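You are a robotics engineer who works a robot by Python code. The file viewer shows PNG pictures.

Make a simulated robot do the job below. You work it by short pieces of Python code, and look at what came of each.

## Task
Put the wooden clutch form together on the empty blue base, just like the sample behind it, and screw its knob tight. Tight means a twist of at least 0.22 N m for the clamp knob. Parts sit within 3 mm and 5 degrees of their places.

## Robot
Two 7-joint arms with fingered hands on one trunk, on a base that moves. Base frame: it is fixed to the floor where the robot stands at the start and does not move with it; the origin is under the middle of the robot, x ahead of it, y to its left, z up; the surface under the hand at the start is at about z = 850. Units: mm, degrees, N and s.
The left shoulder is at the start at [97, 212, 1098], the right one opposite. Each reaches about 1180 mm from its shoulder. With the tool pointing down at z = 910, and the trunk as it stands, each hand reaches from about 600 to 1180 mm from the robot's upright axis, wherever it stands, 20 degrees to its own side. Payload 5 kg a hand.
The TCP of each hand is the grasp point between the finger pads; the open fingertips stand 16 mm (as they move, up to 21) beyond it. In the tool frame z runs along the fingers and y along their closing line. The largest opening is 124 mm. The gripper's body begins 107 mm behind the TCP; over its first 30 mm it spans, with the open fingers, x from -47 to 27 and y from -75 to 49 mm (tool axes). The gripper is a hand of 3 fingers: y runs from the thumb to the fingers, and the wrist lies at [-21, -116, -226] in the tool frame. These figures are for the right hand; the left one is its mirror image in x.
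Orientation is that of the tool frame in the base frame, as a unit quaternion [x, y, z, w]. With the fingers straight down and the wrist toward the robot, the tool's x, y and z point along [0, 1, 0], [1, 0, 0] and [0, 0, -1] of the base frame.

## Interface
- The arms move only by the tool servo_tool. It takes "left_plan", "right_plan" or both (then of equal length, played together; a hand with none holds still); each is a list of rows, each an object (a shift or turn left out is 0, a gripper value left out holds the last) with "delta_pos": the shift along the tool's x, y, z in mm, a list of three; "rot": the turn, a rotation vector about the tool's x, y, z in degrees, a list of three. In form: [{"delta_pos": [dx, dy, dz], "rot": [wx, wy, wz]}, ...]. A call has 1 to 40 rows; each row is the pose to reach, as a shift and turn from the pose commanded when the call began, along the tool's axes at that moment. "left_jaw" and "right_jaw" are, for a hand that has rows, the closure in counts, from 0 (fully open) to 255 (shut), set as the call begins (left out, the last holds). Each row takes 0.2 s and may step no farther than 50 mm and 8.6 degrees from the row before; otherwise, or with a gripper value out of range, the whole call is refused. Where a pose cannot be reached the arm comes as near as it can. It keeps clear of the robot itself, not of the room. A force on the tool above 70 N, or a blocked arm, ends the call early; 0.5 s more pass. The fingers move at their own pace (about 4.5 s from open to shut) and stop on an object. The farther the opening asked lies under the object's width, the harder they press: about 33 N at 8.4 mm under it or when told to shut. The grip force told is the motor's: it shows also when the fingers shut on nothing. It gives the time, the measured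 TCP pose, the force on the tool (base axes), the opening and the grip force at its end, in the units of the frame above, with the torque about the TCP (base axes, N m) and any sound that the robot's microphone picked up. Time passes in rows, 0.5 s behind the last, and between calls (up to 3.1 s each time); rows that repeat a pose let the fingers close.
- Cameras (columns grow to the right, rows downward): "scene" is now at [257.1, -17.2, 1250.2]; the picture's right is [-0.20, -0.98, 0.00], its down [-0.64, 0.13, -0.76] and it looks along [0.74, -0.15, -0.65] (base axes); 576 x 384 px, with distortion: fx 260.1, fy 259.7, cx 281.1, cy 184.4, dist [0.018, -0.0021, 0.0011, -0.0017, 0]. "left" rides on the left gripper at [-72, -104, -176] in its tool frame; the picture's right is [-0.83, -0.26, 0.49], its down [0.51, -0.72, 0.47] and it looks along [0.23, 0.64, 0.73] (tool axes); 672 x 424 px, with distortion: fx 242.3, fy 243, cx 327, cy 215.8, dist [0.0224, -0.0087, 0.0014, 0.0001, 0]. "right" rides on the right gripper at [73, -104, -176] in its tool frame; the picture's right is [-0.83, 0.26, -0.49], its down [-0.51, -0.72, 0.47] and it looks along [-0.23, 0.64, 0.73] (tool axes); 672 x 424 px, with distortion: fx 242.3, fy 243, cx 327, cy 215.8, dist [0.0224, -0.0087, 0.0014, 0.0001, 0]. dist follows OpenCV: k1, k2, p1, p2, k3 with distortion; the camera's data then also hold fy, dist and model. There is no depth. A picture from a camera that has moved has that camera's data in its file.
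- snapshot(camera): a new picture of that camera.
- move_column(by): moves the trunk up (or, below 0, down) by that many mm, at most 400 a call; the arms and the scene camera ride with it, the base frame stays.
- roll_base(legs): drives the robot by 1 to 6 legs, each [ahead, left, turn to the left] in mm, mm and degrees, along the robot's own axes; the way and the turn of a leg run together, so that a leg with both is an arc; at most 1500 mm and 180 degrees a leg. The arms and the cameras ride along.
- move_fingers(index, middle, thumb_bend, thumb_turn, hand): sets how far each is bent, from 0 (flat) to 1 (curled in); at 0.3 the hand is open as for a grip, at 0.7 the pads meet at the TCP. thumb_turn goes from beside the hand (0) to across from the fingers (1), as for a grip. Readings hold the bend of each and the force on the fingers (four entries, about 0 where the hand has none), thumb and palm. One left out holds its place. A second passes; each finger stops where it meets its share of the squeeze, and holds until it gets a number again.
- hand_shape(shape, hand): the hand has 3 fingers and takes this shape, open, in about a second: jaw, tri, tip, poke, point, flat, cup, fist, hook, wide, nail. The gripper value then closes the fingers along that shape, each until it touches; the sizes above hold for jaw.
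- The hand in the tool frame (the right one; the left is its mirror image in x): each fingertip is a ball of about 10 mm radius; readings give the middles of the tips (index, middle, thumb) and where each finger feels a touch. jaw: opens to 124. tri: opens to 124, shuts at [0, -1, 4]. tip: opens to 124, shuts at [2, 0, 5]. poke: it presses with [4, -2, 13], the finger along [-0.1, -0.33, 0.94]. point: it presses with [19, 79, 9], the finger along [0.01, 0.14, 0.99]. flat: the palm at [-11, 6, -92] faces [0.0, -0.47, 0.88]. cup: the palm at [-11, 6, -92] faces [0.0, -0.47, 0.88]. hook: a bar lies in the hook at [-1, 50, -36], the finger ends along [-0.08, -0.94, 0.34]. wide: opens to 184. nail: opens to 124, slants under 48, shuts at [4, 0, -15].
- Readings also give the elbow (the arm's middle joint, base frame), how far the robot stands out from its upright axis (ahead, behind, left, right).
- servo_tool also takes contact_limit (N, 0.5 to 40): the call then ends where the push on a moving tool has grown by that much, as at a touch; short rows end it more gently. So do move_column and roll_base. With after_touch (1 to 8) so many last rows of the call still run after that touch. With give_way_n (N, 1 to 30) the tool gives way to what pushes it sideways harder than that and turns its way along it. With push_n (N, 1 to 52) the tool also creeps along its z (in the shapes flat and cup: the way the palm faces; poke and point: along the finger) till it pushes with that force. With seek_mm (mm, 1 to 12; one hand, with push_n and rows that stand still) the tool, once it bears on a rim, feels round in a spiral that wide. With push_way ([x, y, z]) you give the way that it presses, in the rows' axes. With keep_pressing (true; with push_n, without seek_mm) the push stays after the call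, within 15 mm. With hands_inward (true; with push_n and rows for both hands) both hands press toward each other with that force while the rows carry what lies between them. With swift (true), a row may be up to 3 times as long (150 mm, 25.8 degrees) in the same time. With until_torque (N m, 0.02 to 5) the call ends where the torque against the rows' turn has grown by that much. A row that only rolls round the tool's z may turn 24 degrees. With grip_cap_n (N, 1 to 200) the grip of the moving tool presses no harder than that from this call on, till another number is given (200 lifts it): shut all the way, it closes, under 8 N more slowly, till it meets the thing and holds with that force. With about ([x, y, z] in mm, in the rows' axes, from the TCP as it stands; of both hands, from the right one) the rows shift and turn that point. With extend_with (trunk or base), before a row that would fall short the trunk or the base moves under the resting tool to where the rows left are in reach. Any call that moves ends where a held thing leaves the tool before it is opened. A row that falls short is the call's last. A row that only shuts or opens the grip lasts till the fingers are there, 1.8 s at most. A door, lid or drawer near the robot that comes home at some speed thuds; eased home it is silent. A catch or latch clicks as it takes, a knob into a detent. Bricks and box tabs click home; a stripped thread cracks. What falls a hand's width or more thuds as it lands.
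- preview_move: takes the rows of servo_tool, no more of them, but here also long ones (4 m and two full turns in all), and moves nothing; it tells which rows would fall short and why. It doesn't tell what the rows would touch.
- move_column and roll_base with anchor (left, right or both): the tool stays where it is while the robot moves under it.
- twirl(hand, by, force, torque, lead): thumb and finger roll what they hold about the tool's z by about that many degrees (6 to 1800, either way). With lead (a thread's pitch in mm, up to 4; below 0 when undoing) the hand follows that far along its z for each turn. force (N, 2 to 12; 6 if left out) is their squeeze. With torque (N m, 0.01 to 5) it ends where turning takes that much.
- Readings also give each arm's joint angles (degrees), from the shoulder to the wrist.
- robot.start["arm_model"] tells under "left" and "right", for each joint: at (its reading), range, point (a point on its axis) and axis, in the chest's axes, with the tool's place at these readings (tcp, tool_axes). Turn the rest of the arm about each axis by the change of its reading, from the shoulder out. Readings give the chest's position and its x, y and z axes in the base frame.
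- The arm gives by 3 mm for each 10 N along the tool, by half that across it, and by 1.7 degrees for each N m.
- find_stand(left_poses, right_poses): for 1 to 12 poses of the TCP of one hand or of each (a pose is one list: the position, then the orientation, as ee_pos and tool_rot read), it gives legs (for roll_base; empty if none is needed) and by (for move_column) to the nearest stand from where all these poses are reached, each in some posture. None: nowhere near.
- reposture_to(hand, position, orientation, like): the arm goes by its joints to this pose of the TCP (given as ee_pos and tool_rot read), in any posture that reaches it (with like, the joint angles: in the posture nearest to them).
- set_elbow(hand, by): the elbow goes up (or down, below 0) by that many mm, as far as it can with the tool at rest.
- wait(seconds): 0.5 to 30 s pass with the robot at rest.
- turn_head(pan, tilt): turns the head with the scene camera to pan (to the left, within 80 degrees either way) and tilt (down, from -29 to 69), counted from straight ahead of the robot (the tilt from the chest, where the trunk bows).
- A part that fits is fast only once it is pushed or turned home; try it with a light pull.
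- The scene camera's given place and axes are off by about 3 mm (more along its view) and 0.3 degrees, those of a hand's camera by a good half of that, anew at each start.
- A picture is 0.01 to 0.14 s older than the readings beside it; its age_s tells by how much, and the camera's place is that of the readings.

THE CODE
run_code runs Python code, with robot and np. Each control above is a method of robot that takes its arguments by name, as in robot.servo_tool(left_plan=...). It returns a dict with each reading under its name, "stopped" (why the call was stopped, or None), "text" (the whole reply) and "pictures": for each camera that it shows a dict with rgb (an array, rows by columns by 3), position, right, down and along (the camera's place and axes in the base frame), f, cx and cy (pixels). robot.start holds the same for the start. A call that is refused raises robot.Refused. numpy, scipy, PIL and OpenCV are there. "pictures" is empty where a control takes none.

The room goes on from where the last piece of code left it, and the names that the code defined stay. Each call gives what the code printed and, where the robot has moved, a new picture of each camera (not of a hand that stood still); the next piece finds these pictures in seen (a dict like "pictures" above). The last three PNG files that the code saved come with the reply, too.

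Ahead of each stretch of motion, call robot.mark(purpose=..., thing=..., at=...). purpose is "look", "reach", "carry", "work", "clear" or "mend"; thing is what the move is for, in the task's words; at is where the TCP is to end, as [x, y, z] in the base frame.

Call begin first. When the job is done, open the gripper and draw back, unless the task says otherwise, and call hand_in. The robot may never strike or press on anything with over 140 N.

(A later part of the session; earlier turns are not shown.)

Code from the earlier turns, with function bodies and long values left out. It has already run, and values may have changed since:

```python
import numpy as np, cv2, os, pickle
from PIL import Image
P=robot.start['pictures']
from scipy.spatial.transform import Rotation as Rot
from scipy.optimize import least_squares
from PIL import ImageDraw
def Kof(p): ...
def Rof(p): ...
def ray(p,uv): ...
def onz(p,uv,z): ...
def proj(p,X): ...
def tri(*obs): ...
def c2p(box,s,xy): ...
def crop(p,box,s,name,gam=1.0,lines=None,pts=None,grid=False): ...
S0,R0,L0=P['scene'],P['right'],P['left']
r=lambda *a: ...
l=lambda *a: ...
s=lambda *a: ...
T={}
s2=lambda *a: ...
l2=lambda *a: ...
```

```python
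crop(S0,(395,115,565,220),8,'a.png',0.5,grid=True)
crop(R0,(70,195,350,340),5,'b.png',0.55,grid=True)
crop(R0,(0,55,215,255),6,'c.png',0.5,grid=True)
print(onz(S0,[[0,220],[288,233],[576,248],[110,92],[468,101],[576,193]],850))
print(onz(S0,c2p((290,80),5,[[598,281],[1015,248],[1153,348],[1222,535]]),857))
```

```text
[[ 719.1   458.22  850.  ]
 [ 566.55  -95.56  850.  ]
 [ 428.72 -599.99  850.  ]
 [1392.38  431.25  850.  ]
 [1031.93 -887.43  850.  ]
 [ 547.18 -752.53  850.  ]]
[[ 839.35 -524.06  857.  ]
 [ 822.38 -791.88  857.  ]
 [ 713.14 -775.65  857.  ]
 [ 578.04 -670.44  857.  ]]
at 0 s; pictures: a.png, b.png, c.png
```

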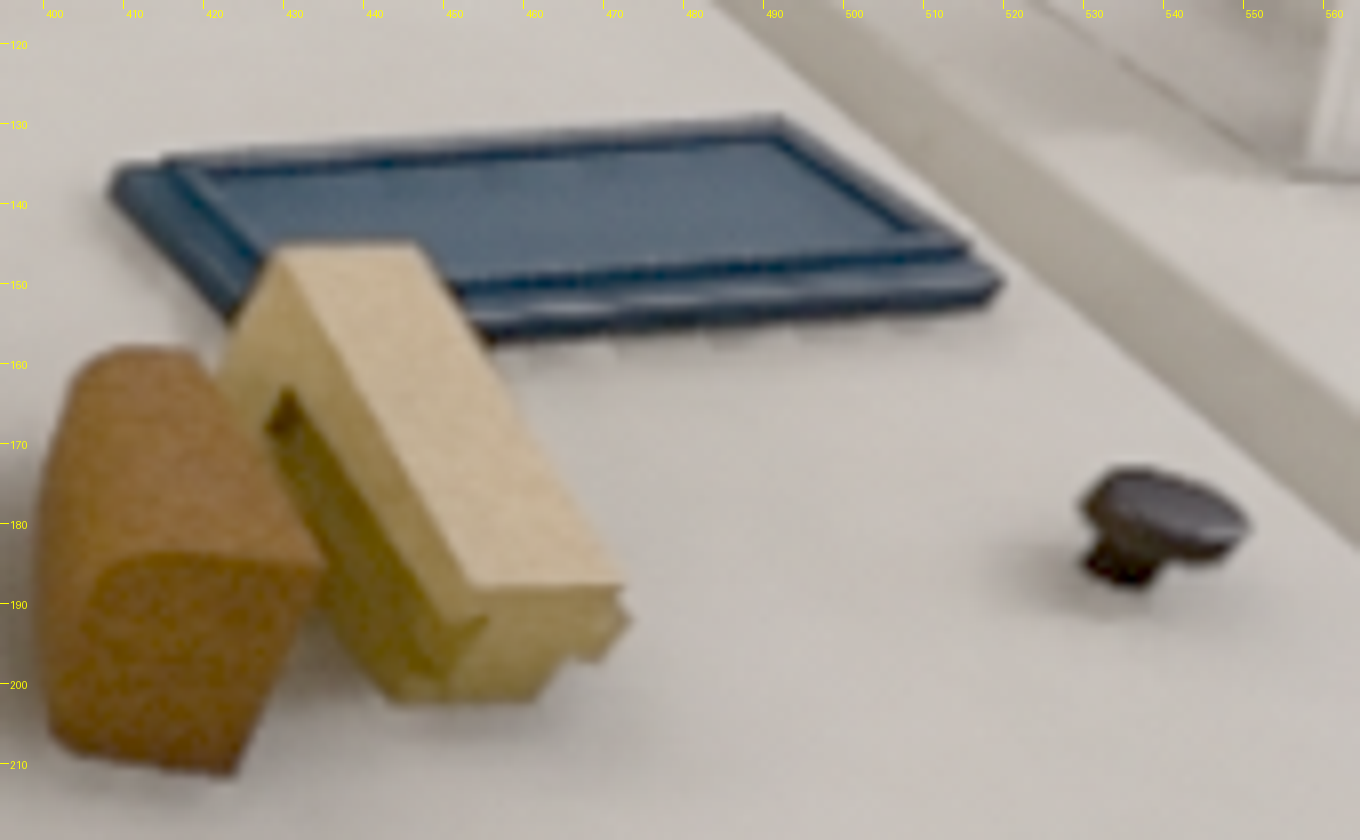

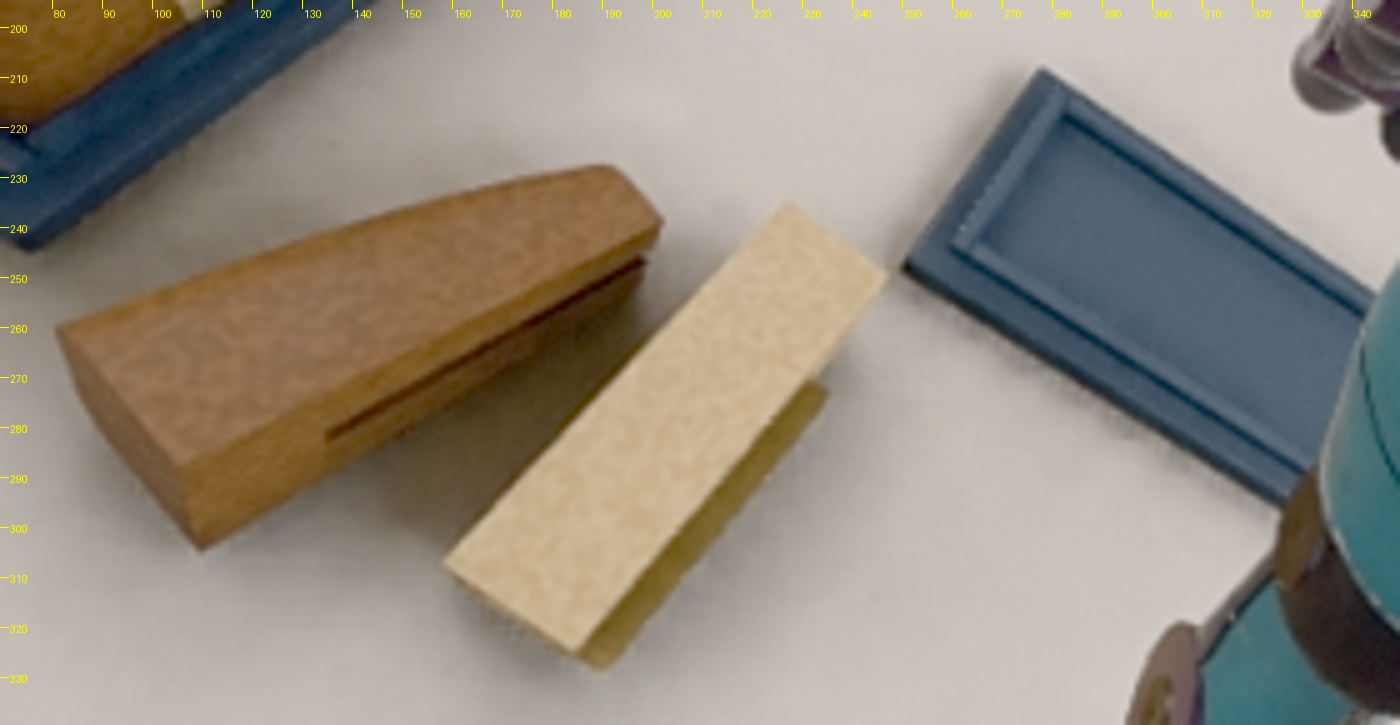

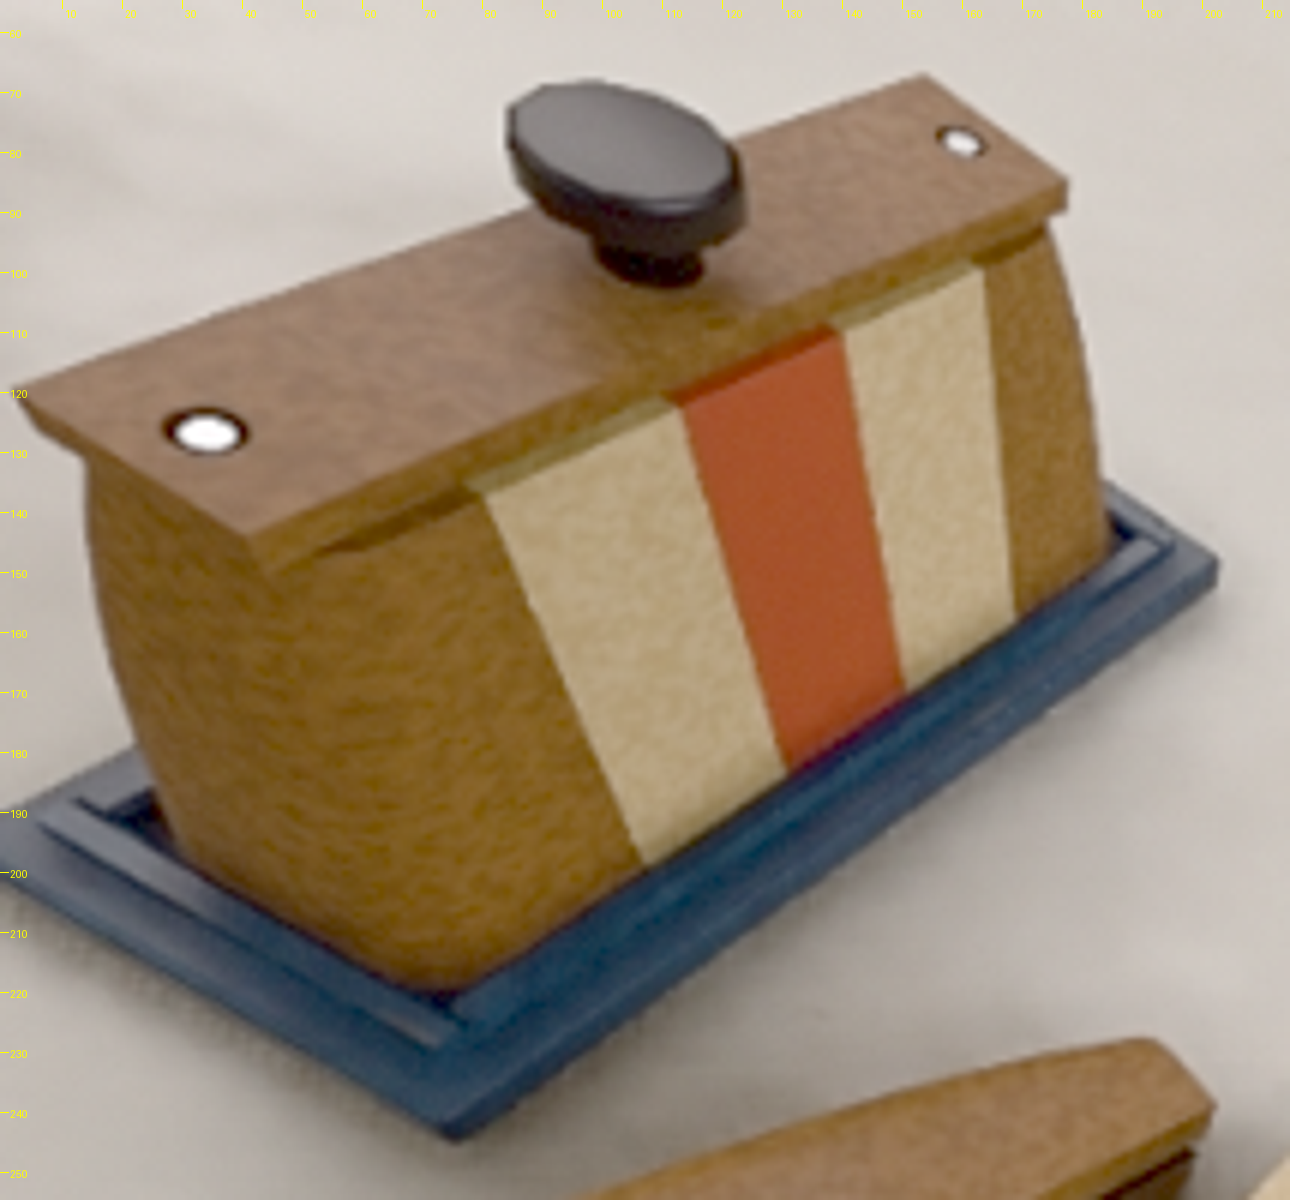

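```python
src = r'''
from scipy.spatial import ConvexHull
from scipy.ndimage import map_coordinates, gaussian_filter
def Tm(R=np.eye(3),p=(0,0,0)):
    T=np.eye(4);T[:3,:3]=R;T[:3,3]=p;return T
def rv(v): return Rot.from_rotvec(np.radians(np.array(v,float))).as_matrix()
def Rz(a): return rv([0,0,a])
def Rx(a): return rv([a,0,0])
def Ry(a): return rv([0,a,0])
def ap(T,X): return np.array(X,float)@T[:3,:3].T+T[:3,3]
inv=np.linalg.inv
def rvec(R): return np.degrees(Rot.from_matrix(R[:3,:3]).as_rotvec())
def cam(p,q):
    n=p['cam']; c=np.array([q.get(n+'_c%d'%i,0.) for i in range(6)])+np.array([q.get(p['id']+'_p%d'%i,0.) for i in range(6)])
    R=Rof(p); U,_,V=np.linalg.svd(R); R=U@V
    R2=R@rv(c[3:]); o=dict(p); o['position']=np.array(p['position'])+R@c[:3]
    o['right'],o['down'],o['along']=R2.T
    k=1+q.get(n+'_f',0.)/100; o['f']=p['f']*k; o['fy']=p['fy']*k
    return o
class Solid:
    def __init__(s,name,V,E): s.name=name;s.V=np.array(V,float);s.E=E
    def tf(s,T): return Solid(s.name,ap(T,s.V),s.E)
def prism(name,bot,top,eb=True,et=True,ev=True):
    n=len(bot);E=[]
    for i in range(n):
        if eb:E.append((i,(i+1)%n))
        if et:E.append((n+i,n+(i+1)%n))
        if ev:E.append((i,n+i))
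    return Solid(name,list(bot)+list(top),E)
def rect(x0,x1,y0,y1,z): return [(x0,y0,z),(x1,y0,z),(x1,y1,z),(x0,y1,z)]
def box(name,x0,x1,y0,y1,z0,z1,**k): return prism(name,rect(x0,x1,y0,y1,z0),rect(x0,x1,y0,y1,z1),**k)
def wire(name,pts,closed=False):
    s=Solid(name,pts,[(i,(i+1)%len(pts)) for i in range(len(pts)-(0 if closed else 1))]); s.name='~'+name; return s
def circ(c,r,n=10): return [(c[0]+r*np.cos(a),c[1]+r*np.sin(a),c[2]) for a in np.arange(n)*2*np.pi/n]
def occluded(o,X,solids,tol=0.25):
    occ=np.zeros(len(X),bool); D=X-o
    for s in solids:
        if s.name[0]=='~': continue
        eq=ConvexHull(s.V).equations
        a=(eq[:,:3]@o+eq[:,3]+tol)[None]; b=D@eq[:,:3].T
        with np.errstate(all='ignore'): t=-a/b
        t0=np.where(b<0,t,-1e9).max(1); t1=np.where(b>0,t,1e9).min(1)
        occ|=(t0<t1)&(t0<1)&(t1>0)
    return occ
def samples(p,solids,step=3.,marg=1.5):
    out=[]
    for si,s in enumerate(solids):
        z=(s.V-p['position'])@p['along']
        if z.min()<15: continue
        uv=proj(p,s.V)
        cc=(s.V-p['position'])@Rof(p); rr=np.hypot(cc[:,0],cc[:,1])/cc[:,2]
        for (i,j) in s.E:
            if max(rr[i],rr[j])>2.2: continue
            L=np.linalg.norm(uv[i]-uv[j])
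            if L<1.0: continue
            n=max(1,int((L-2*marg)/step)); m=min(marg/L,0.4)
            for t in m+(1-2*m)*(np.arange(n)+.5)/n: out.append((si,i,j,t))
    if not out: return []
    X=np.array([solids[a].V[i]*(1-t)+solids[a].V[j]*t for a,i,j,t in out])
    uv=proj(p,X);h,w=p['rgb'].shape[:2]
    ok=(uv[:,0]>3)&(uv[:,0]<w-4)&(uv[:,1]>3)&(uv[:,1]<h-4)&~occluded(p['position'],X,solids)
    if p.get('mask') is not None:
        ii=np.clip(np.round(uv).astype(int),0,[w-1,h-1]); ok&=~p['mask'][ii[:,1],ii[:,0]]
    return [o for o,k in zip(out,ok) if k]
_ic={}
def feat(p):
    if p['id'] not in _ic:
        a=255*(p['rgb']/255.)**0.8
        Y=a@[.299,.587,.114]
        _ic[p['id']]=[gaussian_filter(c,0.5) for c in (Y,0.7*(a[...,0]-Y),0.5*(a[...,2]-Y))]
    return _ic[p['id']]
def pts_of(solids,sm):
    off=np.cumsum([0]+[len(s.V) for s in solids]); V=np.vstack([s.V for s in solids])
    a=sm[:,0].astype(int); A=V[off[a]+sm[:,1].astype(int)];B=V[off[a]+sm[:,2].astype(int)]
    return A+(B-A)*sm[:,3:4],B-A
def match(p,solids,rng,thr=4.,only=None,step=3.):
    sm=samples(p,solids,step)
    if not sm: return None
    sm=np.array(sm); X,D=pts_of(solids,sm); uv=proj(p,X); t=proj(p,X+D*1e-3)-uv; t/=np.linalg.norm(t,axis=1)[:,None]; n=np.c_[-t[:,1],t[:,0]]
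    ss=np.arange(-rng-1,rng+1.01,0.25); G=0
    for c in feat(p):
        pr=0
        for k in (-1,0,1):
            q=uv[:,None]+n[:,None]*ss[None,:,None]+t[:,None]*k
            pr=pr+map_coordinates(c,[q[...,1],q[...,0]],order=3,mode='nearest')/3
        G=G+(np.gradient(pr,axis=1)*4)**2
    G=np.sqrt(G); lm=np.zeros_like(G,bool); lm[:,1:-1]=(G[:,1:-1]>=G[:,:-2])&(G[:,1:-1]>G[:,2:]); lm&=np.abs(ss)[None]<=rng
    sc=np.where(lm,G*np.exp(-0.5*(ss/rng)**2*1.5)[None],0); k=np.clip(sc.argmax(1),1,len(ss)-2); I=np.arange(len(k))
    g0,g1,g2=G[I,k-1],G[I,k],G[I,k+1]; d=ss[k]+0.25*np.clip(0.5*(g0-g2)/np.minimum(g0-2*g1+g2,-1e-6),-1,1)
    ok=(sc.max(1)>0)&(g1>thr); w=np.clip(g1/15,0.3,1)
    # near-parallel close model edges confuse each other
    du=uv[None]-uv[:,None]; dn=np.abs((du*n[:,None]).sum(2)); dt=np.abs((du*t[:,None]).sum(2))
    amb=((dn>0.5)&(dn<2.2)&(dt<step)&(np.abs(t@t.T)>0.9)).any(1); w=np.where(amb,w*0.3,w)
    if only is not None: ok&=np.array([any(o in solids[int(a)].name for o in only) for a in sm[:,0]])
    ok&=np.array(['!' not in solids[int(a)].name for a in sm[:,0]])
    return dict(sm=sm[ok],uv=(uv+n*d[:,None])[ok],n=n[ok],w=w[ok])
def fit(q,free,pics,model,rngs=(4,3,2,1.5,1.5),only=None,verbose=True,prior=None,extra=None,step=3.,sig=0.5):
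    q=dict(q); keys=list(free); pr=dict(q); pr.update(prior or {})
    x0=np.array([pr.get(k,0.) for k in keys]); sg=np.array([free[k] for k in keys]); x=np.array([q.get(k,0.) for k in keys],float)
    for rng in rngs:
        M=[match(cam(p,q),model(q,p),rng,only=only,step=step) for p in pics]
        def res(x,raw=False):
            qq=dict(q);qq.update(zip(keys,x));o=[]
            for p,m in zip(pics,M):
                if m is None or not len(m['w']): o.append(np.zeros(0));continue
                X,_=pts_of(model(qq,p),m['sm']); e=((proj(cam(p,qq),X)-m['uv'])*m['n']).sum(1)
                c=max(0.4,rng/4)
                o.append(e if raw else np.sign(e)*c*np.sqrt(np.log1p((e/c)**2))*m['w']/sig)
            if raw: return o
            return np.concatenate(o+[(x-x0)/sg]+([extra(qq)] if extra else []))
        s=least_squares(res,x,x_scale=np.minimum(sg,2),max_nfev=8,diff_step=None); x=s.x; q.update(zip(keys,x))
    sd=np.sqrt(np.diag(inv(s.jac.T@s.jac)))
    if verbose:
        print(' | '.join('%s n=%d med=%.2f'%(p['id'],len(e),np.median(np.abs(e)) if len(e) else 0) for p,e in zip(pics,res(x,True))))
        print(', '.join('%s=%.2f(%.2f)'%(k,v,d) for k,v,d in zip(keys,x,sd) if '_p' not in k or verbose>1))
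    return q
def show(p,q,model,box,s,name,gam=0.6,dots=False):
    pc=cam(p,q); crop(p,box,s,name,gam); im=Image.open(name); d=ImageDraw.Draw(im); so=model(q,p)
    sm=samples(pc,so,step=5./s,marg=0)
    if sm:
        X,_=pts_of(so,np.array(sm))
        for u in (proj(pc,X)-box[:2]+0.5)*s-0.5: d.rectangle([u[0]-.5,u[1]-.5,u[0]+.5,u[1]+.5],fill=(0,255,0))
    im.save(name)
def polymask(p,*polys):
    m=np.zeros(p['rgb'].shape[:2],np.uint8)
    for a in polys: cv2.fillPoly(m,[np.array(a,np.int32)],1)
    p['mask']=m>0
def tag(p,camn,i): p['cam']=camn;p['id']=i;return p
# ---- parts: X along the form, Y thickness, Z up
def body(n,q,x0,x1): return prism(n,rect(x0,x1,-q['tb']/2,q['tb']/2,0),rect(x0,x1,-q['tt']/2,q['tt']/2,q['H']))
def dove(x,sg,d,a,b,z): return [(x,-a/2,z),(x+sg*d,-b/2,z),(x+sg*d,b/2,z),(x,a/2,z)]
def tongue(n,q,x,sg): return prism(n+'_tg',dove(x,sg,q['td'],q['ta'],q['tw'],q['tz']),dove(x,sg,q['td'],q['ta'],q['tw'],q['H']))
def groove(n,q,x,sg):
    a=q['ga']/2;H=q['H']
    return [wire(n+'_gr',[(x,-a,H),(x,-a,q['gz']),(x,a,q['gz']),(x,a,H)]),wire(n+'_gr',dove(x,sg,q['gd'],q['ga'],q['gw'],H))]
def m_tan(n,q): w=q['wt']/2; return [body(n,q,-w,w),tongue(n,q,w,1)]+groove(n,q,-w,1)
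def m_red(n,q): w=q['wr']/2; return [body(n,q,-w,w),tongue(n,q,w,1),tongue(n,q,-w,-1)]
def m_end(n,q):
    H=q['H'];a=q['tb']/2;b=q['tt']/2
    s=prism(n+'!',rect(0,44,-a,a,0),rect(0,30,-b,b,H),False,False,False)
    return [s,wire(n,[(0,-a,0),(0,a,0),(0,b,H),(0,-b,H)],True)]+[wire(n,[(0,y,z),(L,y,z)]) for y,z,L in((a,0,22),(-a,0,22),(b,H,14),(-b,H,14))]+groove(n,q,0,1)
def m_base(n,q):
    L,W,h=q['bL']/2,q['bW']/2,q['bh'];l,w,r,k=q['pL']/2,q['pW']/2,q['rw'],q['rh']
    o=[box(n,-L,L,-W,W,0,h)]
    for b in [(-l-r,l+r,w,w+r),(-l-r,l+r,-w-r,-w),(l,l+r,-w,w),(-l-r,-l,-w,w)]: o.append(box(n+'!',*b,h,h+k,eb=False,et=False,ev=False))
    for z in (h,h+k): o+= [wire(n+'_rim',rect(-l,l,-w,w,z),True),wire(n+'_rim',rect(-l-r,l+r,-w-r,w+r,z),True)]
    return o
def m_bar(n,q):
    L,W,h=q['aL']/2,q['aW']/2,q['ah']
    return [box(n,-L,L,-W,W,0,h)]+[wire(n+'_hole',circ((x,0,h),q['hr']),True) for x in(-q['hx'],q['hx'])]
def flat(q,n): return Tm(Rz(q[n+'_a']),(q[n+'_x'],q[n+'_y'],q['zt']))
def lying(q,n,side):
    # yaw = direction bottom->top ; side=+1: part +X is to the left of that direction
    al=np.degrees(np.arctan((q['tb']-q['tt'])/2/q['H']))
    R0=np.array([[0,side,0],[0,0,side],[1,0,0]],float).T
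    R=Ry(al)@R0
    return flat(q,n)@Tm(R,-R@np.array([0,-side*q['tb']/2,0]))
def put(so,T): return [s.tf(T) for s in so]
def m_sample(q):
    T=flat(q,'S');o=put(m_base('Sbase',q),T);T2=T@Tm(p=(0,0,q['bh']));a=q['wr']/2+q['gap']/2;b=a+q['wt']+q['gap']
    o+=put([body('Sred',q,-a,a),body('Stan',q,a,b),body('Stan',q,-b,-a)],T2)
    for sg in(1,-1): o+=put([prism('Send!',rect(sg*b,sg*(b+50),-q['tb']/2,q['tb']/2,0),rect(sg*b,sg*(b+38),-q['tt']/2,q['tt']/2,q['H']),False,False,False)],T2)
    return o+put(m_bar('Sbar',q),T2@Tm(p=(0,0,q['H'])))
'''
open('lib.py','w').write(src); exec(src)
tag(S0,'scene','S0');tag(R0,'right','R0');tag(L0,'left','L0')
polymask(R0,[(322,200),(380,145),(672,200),(672,424),(480,424),(430,300),(320,385),(278,375),(300,315),(335,275),(345,235)])
polymask(L0,[(330,205),(265,140),(0,200),(0,424),(100,424),(220,290),(345,380),(372,365),(355,315),(322,280),(308,230)])
polymask(S0,[(95,0),(170,0),(165,75),(140,115),(118,112)])
q=dict(zt=848,H=130,tb=69,tt=44,wt=40,wr=38,gap=0.3,td=8,ta=14,tw=20,tz=33,ga=16,gw=22,gd=9,gz=31,bL=262,bW=108,bh=10,pL=222,pW=72,rw=6,rh=5,aL=190,aW=40,ah=8,hx=83,hr=4.3,
 S_x=749,S_y=-264.5,S_a=-5.4,B_x=775,B_y=-648,B_a=-94.5,
 eR_x=565.5,eR_y=-392,eR_a=-7,tR_x=701,tR_y=-490,tR_a=170.2,tL_x=790.5,tL_y=-15.8,tL_a=139.9,rd_x=704,rd_y=207,rd_a=-16.3,eL_x=850,eL_y=380,eL_a=-150,br_x=962,br_y=325,br_a=77)
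print(onz(S0,c2p((40,130),10,[[147,194]]),917),onz(S0,c2p((40,130),10,[[218,565]]),892),onz(S0,c2p((40,130),10,[[328,712],[858,742],[1037,752]]),848))
print(onz(S0,c2p((40,130),10,[[355,120],[1037,125],[988,203],[660,156],[963,159]]),856))
print(onz(R0,[[106.5,287.7]],917),onz(R0,[[202,239]],892))
```

```text
[[862.43 385.46 917.  ]] [[750.59 341.95 892.  ]] [[752.4  343.07 848.  ]
 [718.73 229.69 848.  ]
 [707.53 191.75 848.  ]]
[[1003.88  419.59  856.  ]
 [ 963.2   233.72  856.  ]
 [ 923.5   239.24  856.  ]
 [ 966.65  331.68  856.  ]
 [ 948.39  250.31  856.  ]]
[[ 569.69 -394.7   917.  ]] [[ 682.3  -441.98  892.  ]]
at 0 s; pictures: none, as the robot has not moved
```

```python
SIDE=dict(eR=1,tR=1,tL=1,rd=1,eL=1)
MOD=dict(eR=m_end,eL=m_end,tR=m_tan,tL=m_tan,rd=m_red)
def model0(q,p):
    o=m_sample(q)+put(m_base('B',q),flat(q,'B'))+put(m_bar('br',q),flat(q,'br'))
    for n in SIDE: o+=put(MOD[n](n,q),lying(q,n,SIDE[n]))
    return o
q.update(eR_a=-22.7,eR_x=564.5,eR_y=-392.5,eL_x=868,eL_y=387.5,eL_a=-158.7,rd_x=713,rd_y=211,br_x=966,br_y=331,br_a=77.6)
CAMP={}
for n,(a,b,c) in dict(scene=(3,6,.3),left=(1.8,3.5,.2),right=(1.8,3.5,.2)).items():
    for i in range(6): CAMP[n+'_c%d'%i]=[a,a,b,c,c,c][i]
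def PS(*ns,s=10): return {n+'_'+k:s for n in ns for k in 'xya'}
import time;t=time.time()
q1=fit(q,{**CAMP,**PS('S','B','br',*SIDE),'zt':5},[S0,R0,L0],model0,rngs=(5,4,3,2))
DIM={k:3 for k in 'H tb tt wt wr td ta tw tz ga gw gd gz bL bW bh pL pW rw rh aL aW ah hx hr'.split()}
q1=fit(q1,{**CAMP,**PS('S','B','br',*SIDE),'zt':5,**DIM},[S0,R0,L0],model0,rngs=(2,1.5,1.5),prior={k:0 for k in CAMP})
print(time.time()-t)
show(R0,q1,model0,(0,55,350,340),4,'a.png');show(S0,q1,model0,(40,85,540,220),3,'b.png');show(L0,q1,model0,(290,40,672,320),4,'c.png')
```

```text
S0 n=962 med=0.36 | R0 n=1252 med=0.53 | L0 n=810 med=0.46
scene_c0=0.51(1.50), scene_c1=-1.68(1.45), scene_c2=1.58(1.92), scene_c3=-0.14(0.09), scene_c4=0.07(0.11), scene_c5=-0.04(0.08), left_c0=2.52(1.24), left_c1=0.11(1.26), left_c2=1.08(1.91), left_c3=0.03(0.09), left_c4=-0.22(0.08), left_c5=0.30(0.10), right_c0=-1.17(1.25), right_c1=-2.08(1.26), right_c2=-1.15(1.96), right_c3=0.36(0.08), right_c4=-0.25(0.08), right_c5=0.35(0.10), S_x=747.94(1.55), S_y=-261.42(1.25), S_a=-5.12(0.12), B_x=768.91(1.80), B_y=-640.97(1.29), B_a=-95.30(0.20), br_x=955.58(2.06), br_y=325.04(1.73), br_a=77.86(0.43), eR_x=564.49(1.59), eR_y=-387.02(1.20), eR_a=-22.51(0.22), tR_x=701.20(1.67), tR_y=-485.79(1.24), tR_a=170.48(0.21), tL_x=787.83(1.59), tL_y=-16.99(1.29), tL_a=139.39(0.21), rd_x=706.42(1.74), rd_y=206.44(1.30), rd_a=-17.20(0.29), eL_x=866.95(2.30), eL_y=384.18(1.63), eL_a=-158.46(0.38), zt=852.01(1.65)
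S0 n=898 med=0.23 | R0 n=1187 med=0.14 | L0 n=765 med=0.15
scene_c0=1.44(1.53), scene_c1=-0.82(1.63), scene_c2=-1.60(2.05), scene_c3=-0.20(0.10), scene_c4=0.05(0.11), scene_c5=-0.13(0.08), left_c0=1.23(1.38), left_c1=1.80(1.27), left_c2=0.86(1.93), left_c3=0.05(0.08), left_c4=0.01(0.08), left_c5=0.12(0.11), right_c0=0.56(1.46), right_c1=-2.36(1.33), right_c2=-2.02(1.97), right_c3=-0.01(0.08), right_c4=-0.04(0.08), right_c5=0.16(0.10), S_x=747.95(1.74), S_y=-264.03(1.25), S_a=-5.32(0.12), B_x=770.60(1.99), B_y=-645.85(1.94), B_a=-94.83(0.17), br_x=956.24(2.53), br_y=326.84(2.44), br_a=78.18(0.47), eR_x=563.94(1.61), eR_y=-390.28(1.34), eR_a=-22.79(0.24), tR_x=700.96(1.79), tR_y=-489.42(1.55), tR_a=170.13(0.19), tL_x=787.72(1.82), tL_y=-16.85(1.41), tL_a=139.57(0.20), rd_x=707.35(1.86), rd_y=208.46(1.88), rd_a=-17.85(0.32), eL_x=864.51(2.53), eL_y=385.93(2.55), eL_a=-158.36(0.40), zt=848.37(2.18), H=127.35(0.48), tb=70.28(0.36), tt=48.05(0.24), wt=39.96(0.16), wr=39.91(0.17), td=9.60(0.14), ta=12.76(1.45), tw=22.28(0.96), tz=32.45(0.54), ga=12.36(1.02), gw=22.47(2.91), gd=9.94(0.87), gz=30.01(0.66), bL=261.53(0.90), bW=109.25(0.43), bh=12.68(0.22), pL=224.07(0.78), pW=69.33(0.54), rw=6.02(0.16), rh=2.72(0.34), aL=188.72(0.68), aW=39.71(0.17), ah=9.59(0.13), hx=82.30(0.37), hr=3.18(0.19)
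9.815140962600708
at 0 s; pictures: a.png, b.png, c.png
```

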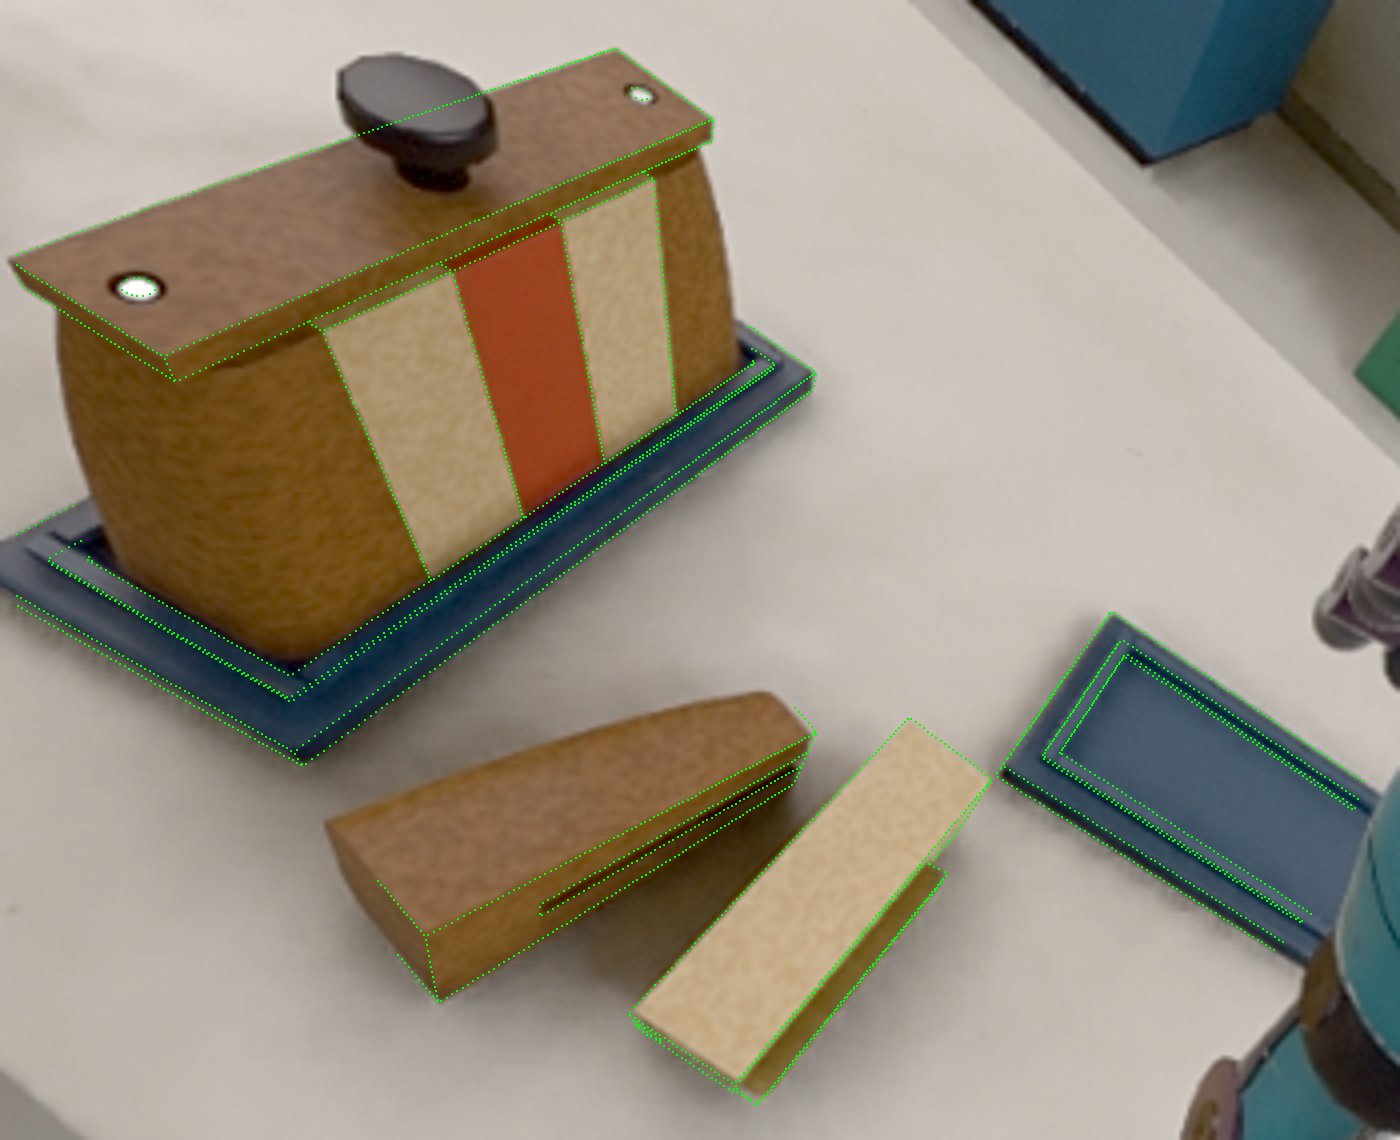

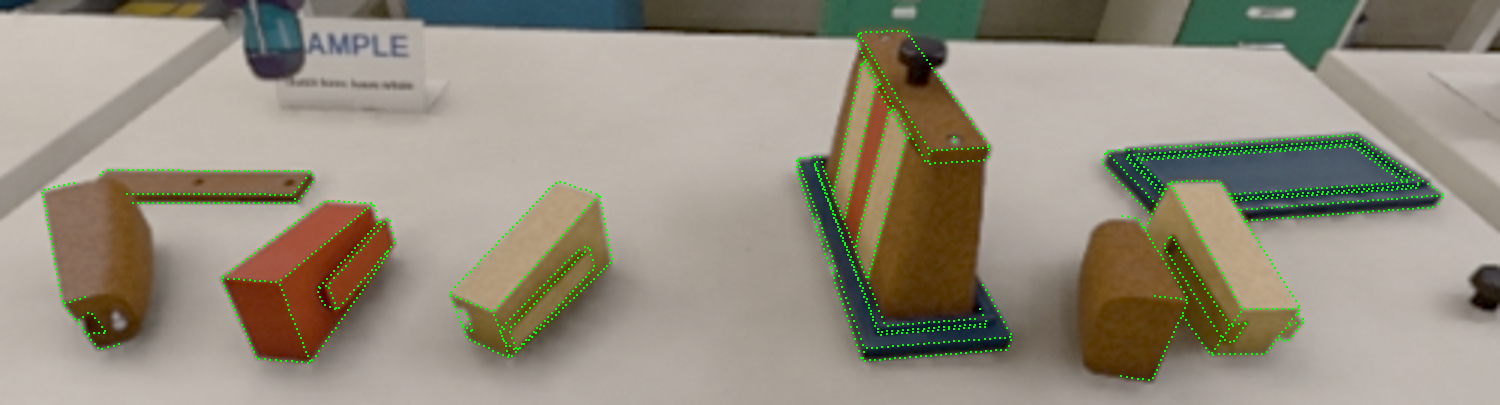

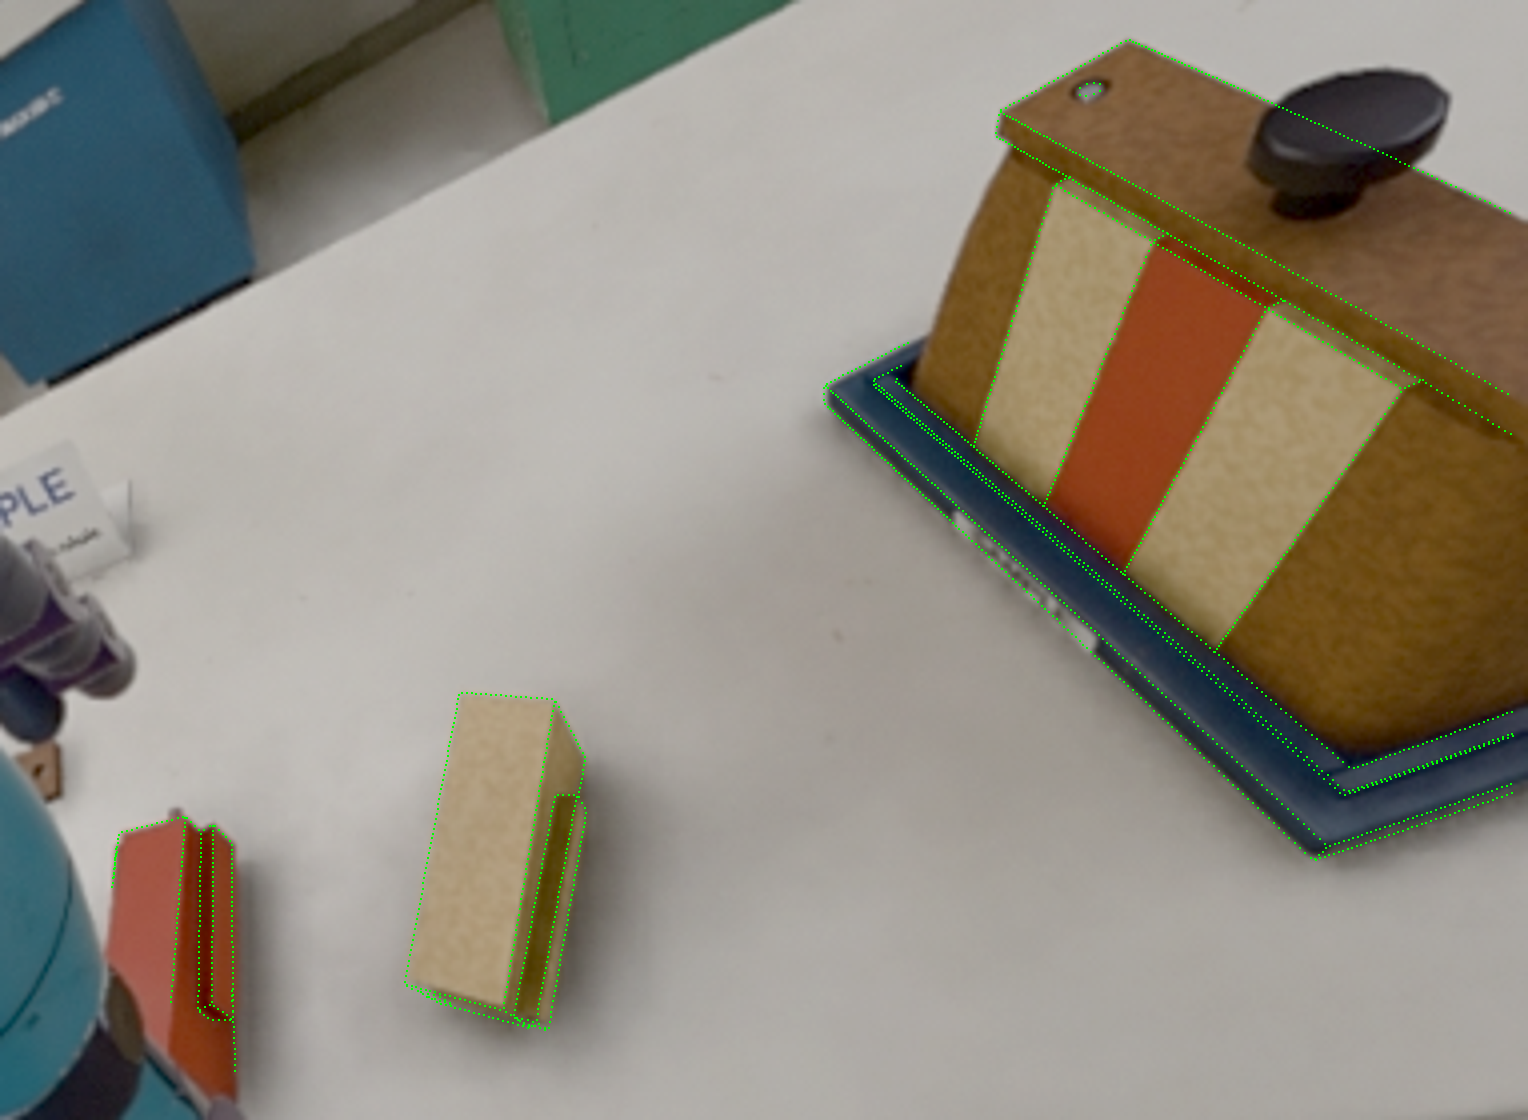

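```python
src2=r'''
AM=robot.start['arm_model']
def chestT(st): return Tm(Rot.from_matrix(np.array(st['chest axes']).T).as_matrix(),st['chest position'])
def rod(a,t):
    K=np.array([[0,-a[2],a[1]],[a[2],0,-a[0]],[-a[1],a[0],0]]);return np.eye(3)+np.sin(t)*K+(1-np.cos(t))*K@K
_A={h:dict(at=np.array(m['at']),rg=np.array(m['range']),pt=np.array(m['point']),ax=np.array(m['axis'])/np.linalg.norm(m['axis'],axis=1)[:,None],T=Tm(Rot.from_matrix(np.array(m['tool_axes']).T).as_matrix(),m['tcp'])) for h,m in AM.items()}
def fk(h,j,C):
    m=_A[h];T=C.copy();P=[];A=[]
    for i in range(7):
        P.append(T[:3,:3]@m['pt'][i]+T[:3,3]);A.append(T[:3,:3]@m['ax'][i])
        R=rod(m['ax'][i],np.radians(j[i]-m['at'][i]));T=T@Tm(R,m['pt'][i]-R@m['pt'][i])
    return T@m['T'],np.array(P),np.array(A)
def ik(h,T,j0,C,it=60,k=0.02):
    m=_A[h];j=np.array(j0,float);mid=m['rg'].mean(1);hw=(m['rg'][:,1]-m['rg'][:,0])/2
    for n in range(it):
        F,P,A=fk(h,j,C);e=np.r_[(T[:3,3]-F[:3,3])/300,np.radians(rvec(T[:3,:3]@F[:3,:3].T))]
        J=np.vstack([np.cross(A,F[:3,3]-P).T/300,A.T]);Jp=J.T@inv(J@J.T+1e-3*np.eye(6))
        g=-((j-mid)/hw)**5*k*5
        d=Jp@e+(np.eye(7)-Jp@J)@g*(n<it-4);d*=min(1,0.4/max(np.abs(d).max(),1e-9));j=np.clip(j+np.degrees(d),m['rg'][:,0],m['rg'][:,1])
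    F,P,A=fk(h,j,C);err=np.linalg.norm(T[:3,3]-F[:3,3])+3*np.linalg.norm(rvec(T[:3,:3]@F[:3,:3].T))
    return j,err,(hw-np.abs(j-mid)).min(),P
def tcp(st,h): return Tm(Rot.from_quat(st[h+'_tool_rot']).as_matrix(),st[h+'_ee_pos'])
def yz(y,z,p=(0,0,0)):
    y=np.array(y,float);z=np.array(z,float);return Tm(np.array([np.cross(y,z),y,z]).T,p)
def down(yaw,p): return Tm(Rz(yaw),p)@yz([1,0,0],[0,0,-1])
def Tr(x=0,y=0,z=0): return Tm(p=(x,y,z))
def sidegrip(h,ysign,tilt,xc,zc):
    # tool in the part frame; tips' middle at (xc,0,zc); tilt>0: hand leans to the part's top end
    t=np.radians(tilt); return yz([ysign,0,0],[0,-np.cos(t),-np.sin(t)],(xc,0,zc))@Tr(2 if h=='right' else -2,0,-6)
def topgrip(h,ysign,xc,zc): return yz([0,ysign,0],[0,0,-1],(xc,0,zc))@Tr(3 if h=='right' else -3,0,-6)
'''
open('lib2.py','w').write(src2); exec(src2)
st=robot.start; C0=chestT(st)
for h in('left','right'): print(fk(h,st[h+'_joint angles'],C0)[0][:3,3],fk(h,st[h+'_joint angles'],C0)[1])
q=dict(q1)
B=flat(q,'B')@Tr(z=12)  # +X of base = to the right
K={}
K['R endR pick']=('right',lying(q,'eR',1)@sidegrip('right',1,30,27,52))
K['R endR place']=('right',B@Tm(Rz(180),(-60,0,0))@sidegrip('right',1,30,27,52))
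K['R endL place']=('right',B@Tr(60)@topgrip('right',1,18,100))
K['R key hi']=('right',B@Tr(0,0,140)@topgrip('right',1,0,100))
K['R key']=('right',B@topgrip('right',1,0,100))
K['R tanR pick']=('right',lying(q,'tR',1)@sidegrip('right',-1,0,6,58))
K['R knob']=('right',down(0,(578,-670,875)))
K['L endL pick']=('left',lying(q,'eL',1)@sidegrip('left',1,0,27,52))
K['L tanL pick']=('left',lying(q,'tL',1)@sidegrip('left',1,0,6,58))
K['L red pick']=('left',lying(q,'rd',1)@sidegrip('left',-1,0,0,58))
K['L bar pick']=('left',down(-12,(956,327,865)))
K['L bar place']=('left',down(-5,(770,-646,1000)))
K['L tan hi']=('left',down(-5,(774,-606,1080)))
K['L tan']=('left',down(-5,(774,-606,965)))
for stand in [(0,0,0),(0,-150,-15),(30,-200,-15),(50,-100,-25)]:
    C=Tm(Rz(stand[2]),(*stand[:2],0))@C0; print(stand)
    for k,(h,T) in K.items():
        j,e,mg,Pn=ik(h,T,st[h+'_joint angles'],C); print('  %-14s'%k,np.round(j),'err %.1f mg %.0f'%(e,mg),'elbow',np.round(Pn[3]))
```

```text
[ 658.13   92.31 1123.57] [[  96.27  128.7  1098.97]
 [  96.27  212.5  1098.97]
 [ 211.37  297.86 1091.84]
 [ 497.94  474.91 1096.88]
 [ 535.26  364.13 1184.1 ]
 [ 542.6   113.43 1349.19]
 [ 575.66  113.48 1305.19]]
[ 617.77 -568.84 1111.08] [[  96.27 -127.2  1098.97]
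 [  96.27 -210.9  1098.97]
 [  96.24 -354.5  1100.44]
 [ 127.23 -689.1  1121.86]
 [ 253.4  -680.67 1194.37]
 [ 501.88 -589.99 1336.61]
 [ 535.   -590.02 1292.66]]
(0, 0, 0)
  R endR pick    [-35. 111.  59.  89. 148. -80. -49.] err 0.0 mg 16 elbow [ 294. -645. 1150.]
  R endR place   [  46.   59.   14.   98.   98.  -61. -109.] err 0.0 mg 46 elbow [ 173. -625.  869.]
  R endL place   [  1. 106.  30.  77. 104. -50.   1.] err 0.0 mg 41 elbow [ 209. -665. 1206.]
  R key hi       [  7. 112.  36.  80. 102. -62.   9.] err 0.0 mg 35 elbow [ 217. -647. 1259.]
  R key          [  3. 108.  27.  87.  98. -49.  13.] err 0.0 mg 39 elbow [ 212. -660. 1222.]
  R tanR pick    [ -4. 100.  34.  99. 132. -66. -77.] err 0.0 mg 32 elbow [ 186. -678. 1162.]
  R knob         [ 13.  66.  44. 107.  73. -77.   0.] err 0.0 mg 37 elbow [  54. -658.  931.]
  L endL pick    [101.  55. -51.  86.  97. -77. -46.] err 0.0 mg 38 elbow [376. 588. 996.]
  L tanL pick    [112.  30. -68.  86. 112. -90. -76.] err 0.0 mg 25 elbow [ 518.  424. 1014.]
  L red pick     [111.  42. -66.  81. 114. -93. -66.] err 0.0 mg 22 elbow [ 465.  510. 1020.]
  L bar pick     [106.  45. -57.  76.  63. -68.  14.] err 0.0 mg 47 elbow [443. 526. 993.]
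  L bar place    [136. -23. -83.  14.  59. -78.  62.] err 558.0 mg 0 elbow [ 515.   -7. 1182.]
  L tan hi       [142. -23. -82.  37.  65. -86.  69.] err 271.1 mg 0 elbow [ 504.   -7. 1226.]
  L tan          [132. -23. -85.  40.  57. -83.  72.] err 270.0 mg 0 elbow [ 520.   -7. 1149.]
(0, -150, -15)
  R endR pick    [-50. 138.  78.  90. 143. -70. -35.] err 0.0 mg 9 elbow [ 331. -758. 1122.]
  R endR place   [-19. 130.  34. 106.  51.  12. -20.] err 0.0 mg 17 elbow [ 216. -794. 1262.]
  R endL place   [-21. 128.  52.  88.  95. -46.  25.] err 0.0 mg 19 elbow [ 213. -798. 1253.]
  R key hi       [-16. 133.  62.  88.  98. -59.  29.] err 0.0 mg 14 elbow [ 228. -771. 1299.]
  R key          [-22. 131.  55.  94.  89. -47.  37.] err 0.0 mg 16 elbow [ 236. -785. 1261.]
  R tanR pick    [-36. 127.  67. 104. 128. -53. -61.] err 0.0 mg 20 elbow [ 236. -808. 1185.]
  R knob         [ -0. 114.  25. 119.  77. -38.  40.] err 0.0 mg 25 elbow [  69. -834. 1248.]
  L endL pick    [ 83.  84. -41.  79. 116. -74. -65.] err 0.0 mg 41 elbow [ 339.  469. 1070.]
  L tanL pick    [101.  64. -56.  96. 118. -95. -83.] err 0.0 mg 20 elbow [ 472.  376. 1020.]
  L red pick     [ 97.  72. -52.  83. 118. -99. -77.] err 0.0 mg 16 elbow [ 421.  420. 1037.]
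  L bar pick     [ 92.  73. -45.  74.  77. -62.  -1.] err 0.0 mg 53 elbow [ 412.  425. 1027.]
  L bar place    [132.  -8. -82.  61.  56. -91.  75.] err 0.0 mg 15 elbow [ 573. -185. 1154.]
  L tan hi       [138.  -3. -81.  64.  61. -94.  74.] err 0.0 mg 20 elbow [ 579. -151. 1205.]
  L tan          [129.  -2. -83.  69.  54. -91.  78.] err 0.0 mg 21 elbow [ 595. -140. 1132.]
(30, -200, -15)
  R endR pick    [-49. 139.  78.  97. 142. -64. -30.] err 0.0 mg 8 elbow [ 362. -807. 1126.]
  R endR place   [-25. 124.  46. 114.  40.   1. -13.] err 0.0 mg 23 elbow [ 227. -865. 1220.]
  R endL place   [-17. 127.  50.  98.  90. -46.  35.] err 0.0 mg 20 elbow [ 226. -849. 1267.]
  R key hi       [-13. 132.  61.  96.  95. -60.  37.] err 0.0 mg 15 elbow [ 244. -821. 1312.]
  R key          [-20. 131.  54. 102.  84. -49.  46.] err 0.0 mg 16 elbow [ 257. -834. 1272.]
  R tanR pick    [-34. 127.  66. 112. 125. -49. -53.] err 0.0 mg 20 elbow [ 267. -854. 1195.]
  R knob         [  1. 113.  26. 127.  70. -42.  49.] err 0.0 mg 17 elbow [  90. -886. 1243.]
  L endL pick    [ 86.  90. -49.  78. 122. -73. -72.] err 0.0 mg 42 elbow [ 337.  433. 1099.]
  L tanL pick    [ 96.  70. -51. 100. 119. -95. -86.] err 0.0 mg 20 elbow [ 460.  362. 1025.]
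  L red pick     [  91.   78.  -46.   85.  120. -100.  -81.] err 0.0 mg 15 elbow [ 413.  395. 1046.]
  L bar pick     [ 88.  78. -44.  75.  83. -60.  -5.] err 0.0 mg 55 elbow [ 407.  398. 1044.]
  L bar place    [133.   0. -85.  75.  59. -93.  82.] err 0.0 mg 22 elbow [ 626. -176. 1168.]
  L tan hi       [140.   4. -84.  77.  65. -95.  80.] err 0.0 mg 20 elbow [ 626. -141. 1220.]
  L tan          [131.   5. -86.  82.  58. -93.  85.] err 0.0 mg 22 elbow [ 642. -134. 1146.]
(50, -100, -25)
  R endR pick    [-51. 145.  80.  89. 143. -74. -38.] err 0.0 mg 2 elbow [ 316. -729. 1117.]
  R endR place   [-23. 136.  39. 104.  40.  17. -11.] err 0.0 mg 11 elbow [ 204. -755. 1262.]
  R endL place   [-28. 134.  61.  85.  98. -46.  18.] err 0.0 mg 13 elbow [ 208. -762. 1240.]
  R key hi       [-22. 138.  69.  86. 100. -59.  23.] err 0.0 mg 9 elbow [ 220. -736. 1291.]
  R key          [-28. 137.  62.  92.  91. -48.  30.] err 0.0 mg 10 elbow [ 225. -752. 1249.]
  R tanR pick    [-40. 133.  71. 103. 129. -57. -65.] err 0.0 mg 14 elbow [ 218. -774. 1178.]
  R knob         [-10. 119.  35. 116.  83. -35.  30.] err 0.0 mg 28 elbow [  57. -786. 1254.]
  L endL pick    [108. 106. -76.  94. 125. -63. -65.] err 0.0 mg 39 elbow [ 343.  516. 1137.]
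  L tanL pick    [ 81.  78. -38. 110. 120. -87. -78.] err 0.0 mg 28 elbow [ 517.  429. 1036.]
  L red pick     [ 80.  94. -46.  99. 130. -85. -78.] err 0.0 mg 30 elbow [ 440.  481. 1123.]
  L bar pick     [ 82.  97. -53.  91.  88. -47.  11.] err 0.0 mg 50 elbow [ 422.  489. 1136.]
  L bar place    [133.   1. -85.  68.  58. -95.  84.] err 0.0 mg 20 elbow [ 644. -176. 1164.]
  L tan hi       [140.   5. -85.  71.  64. -97.  82.] err 0.0 mg 18 elbow [ 650. -140. 1219.]
  L tan          [131.   6. -86.  76.  57. -95.  87.] err 0.0 mg 20 elbow [ 667. -134. 1145.]
at 0 s; pictures: none, as the robot has not moved
```

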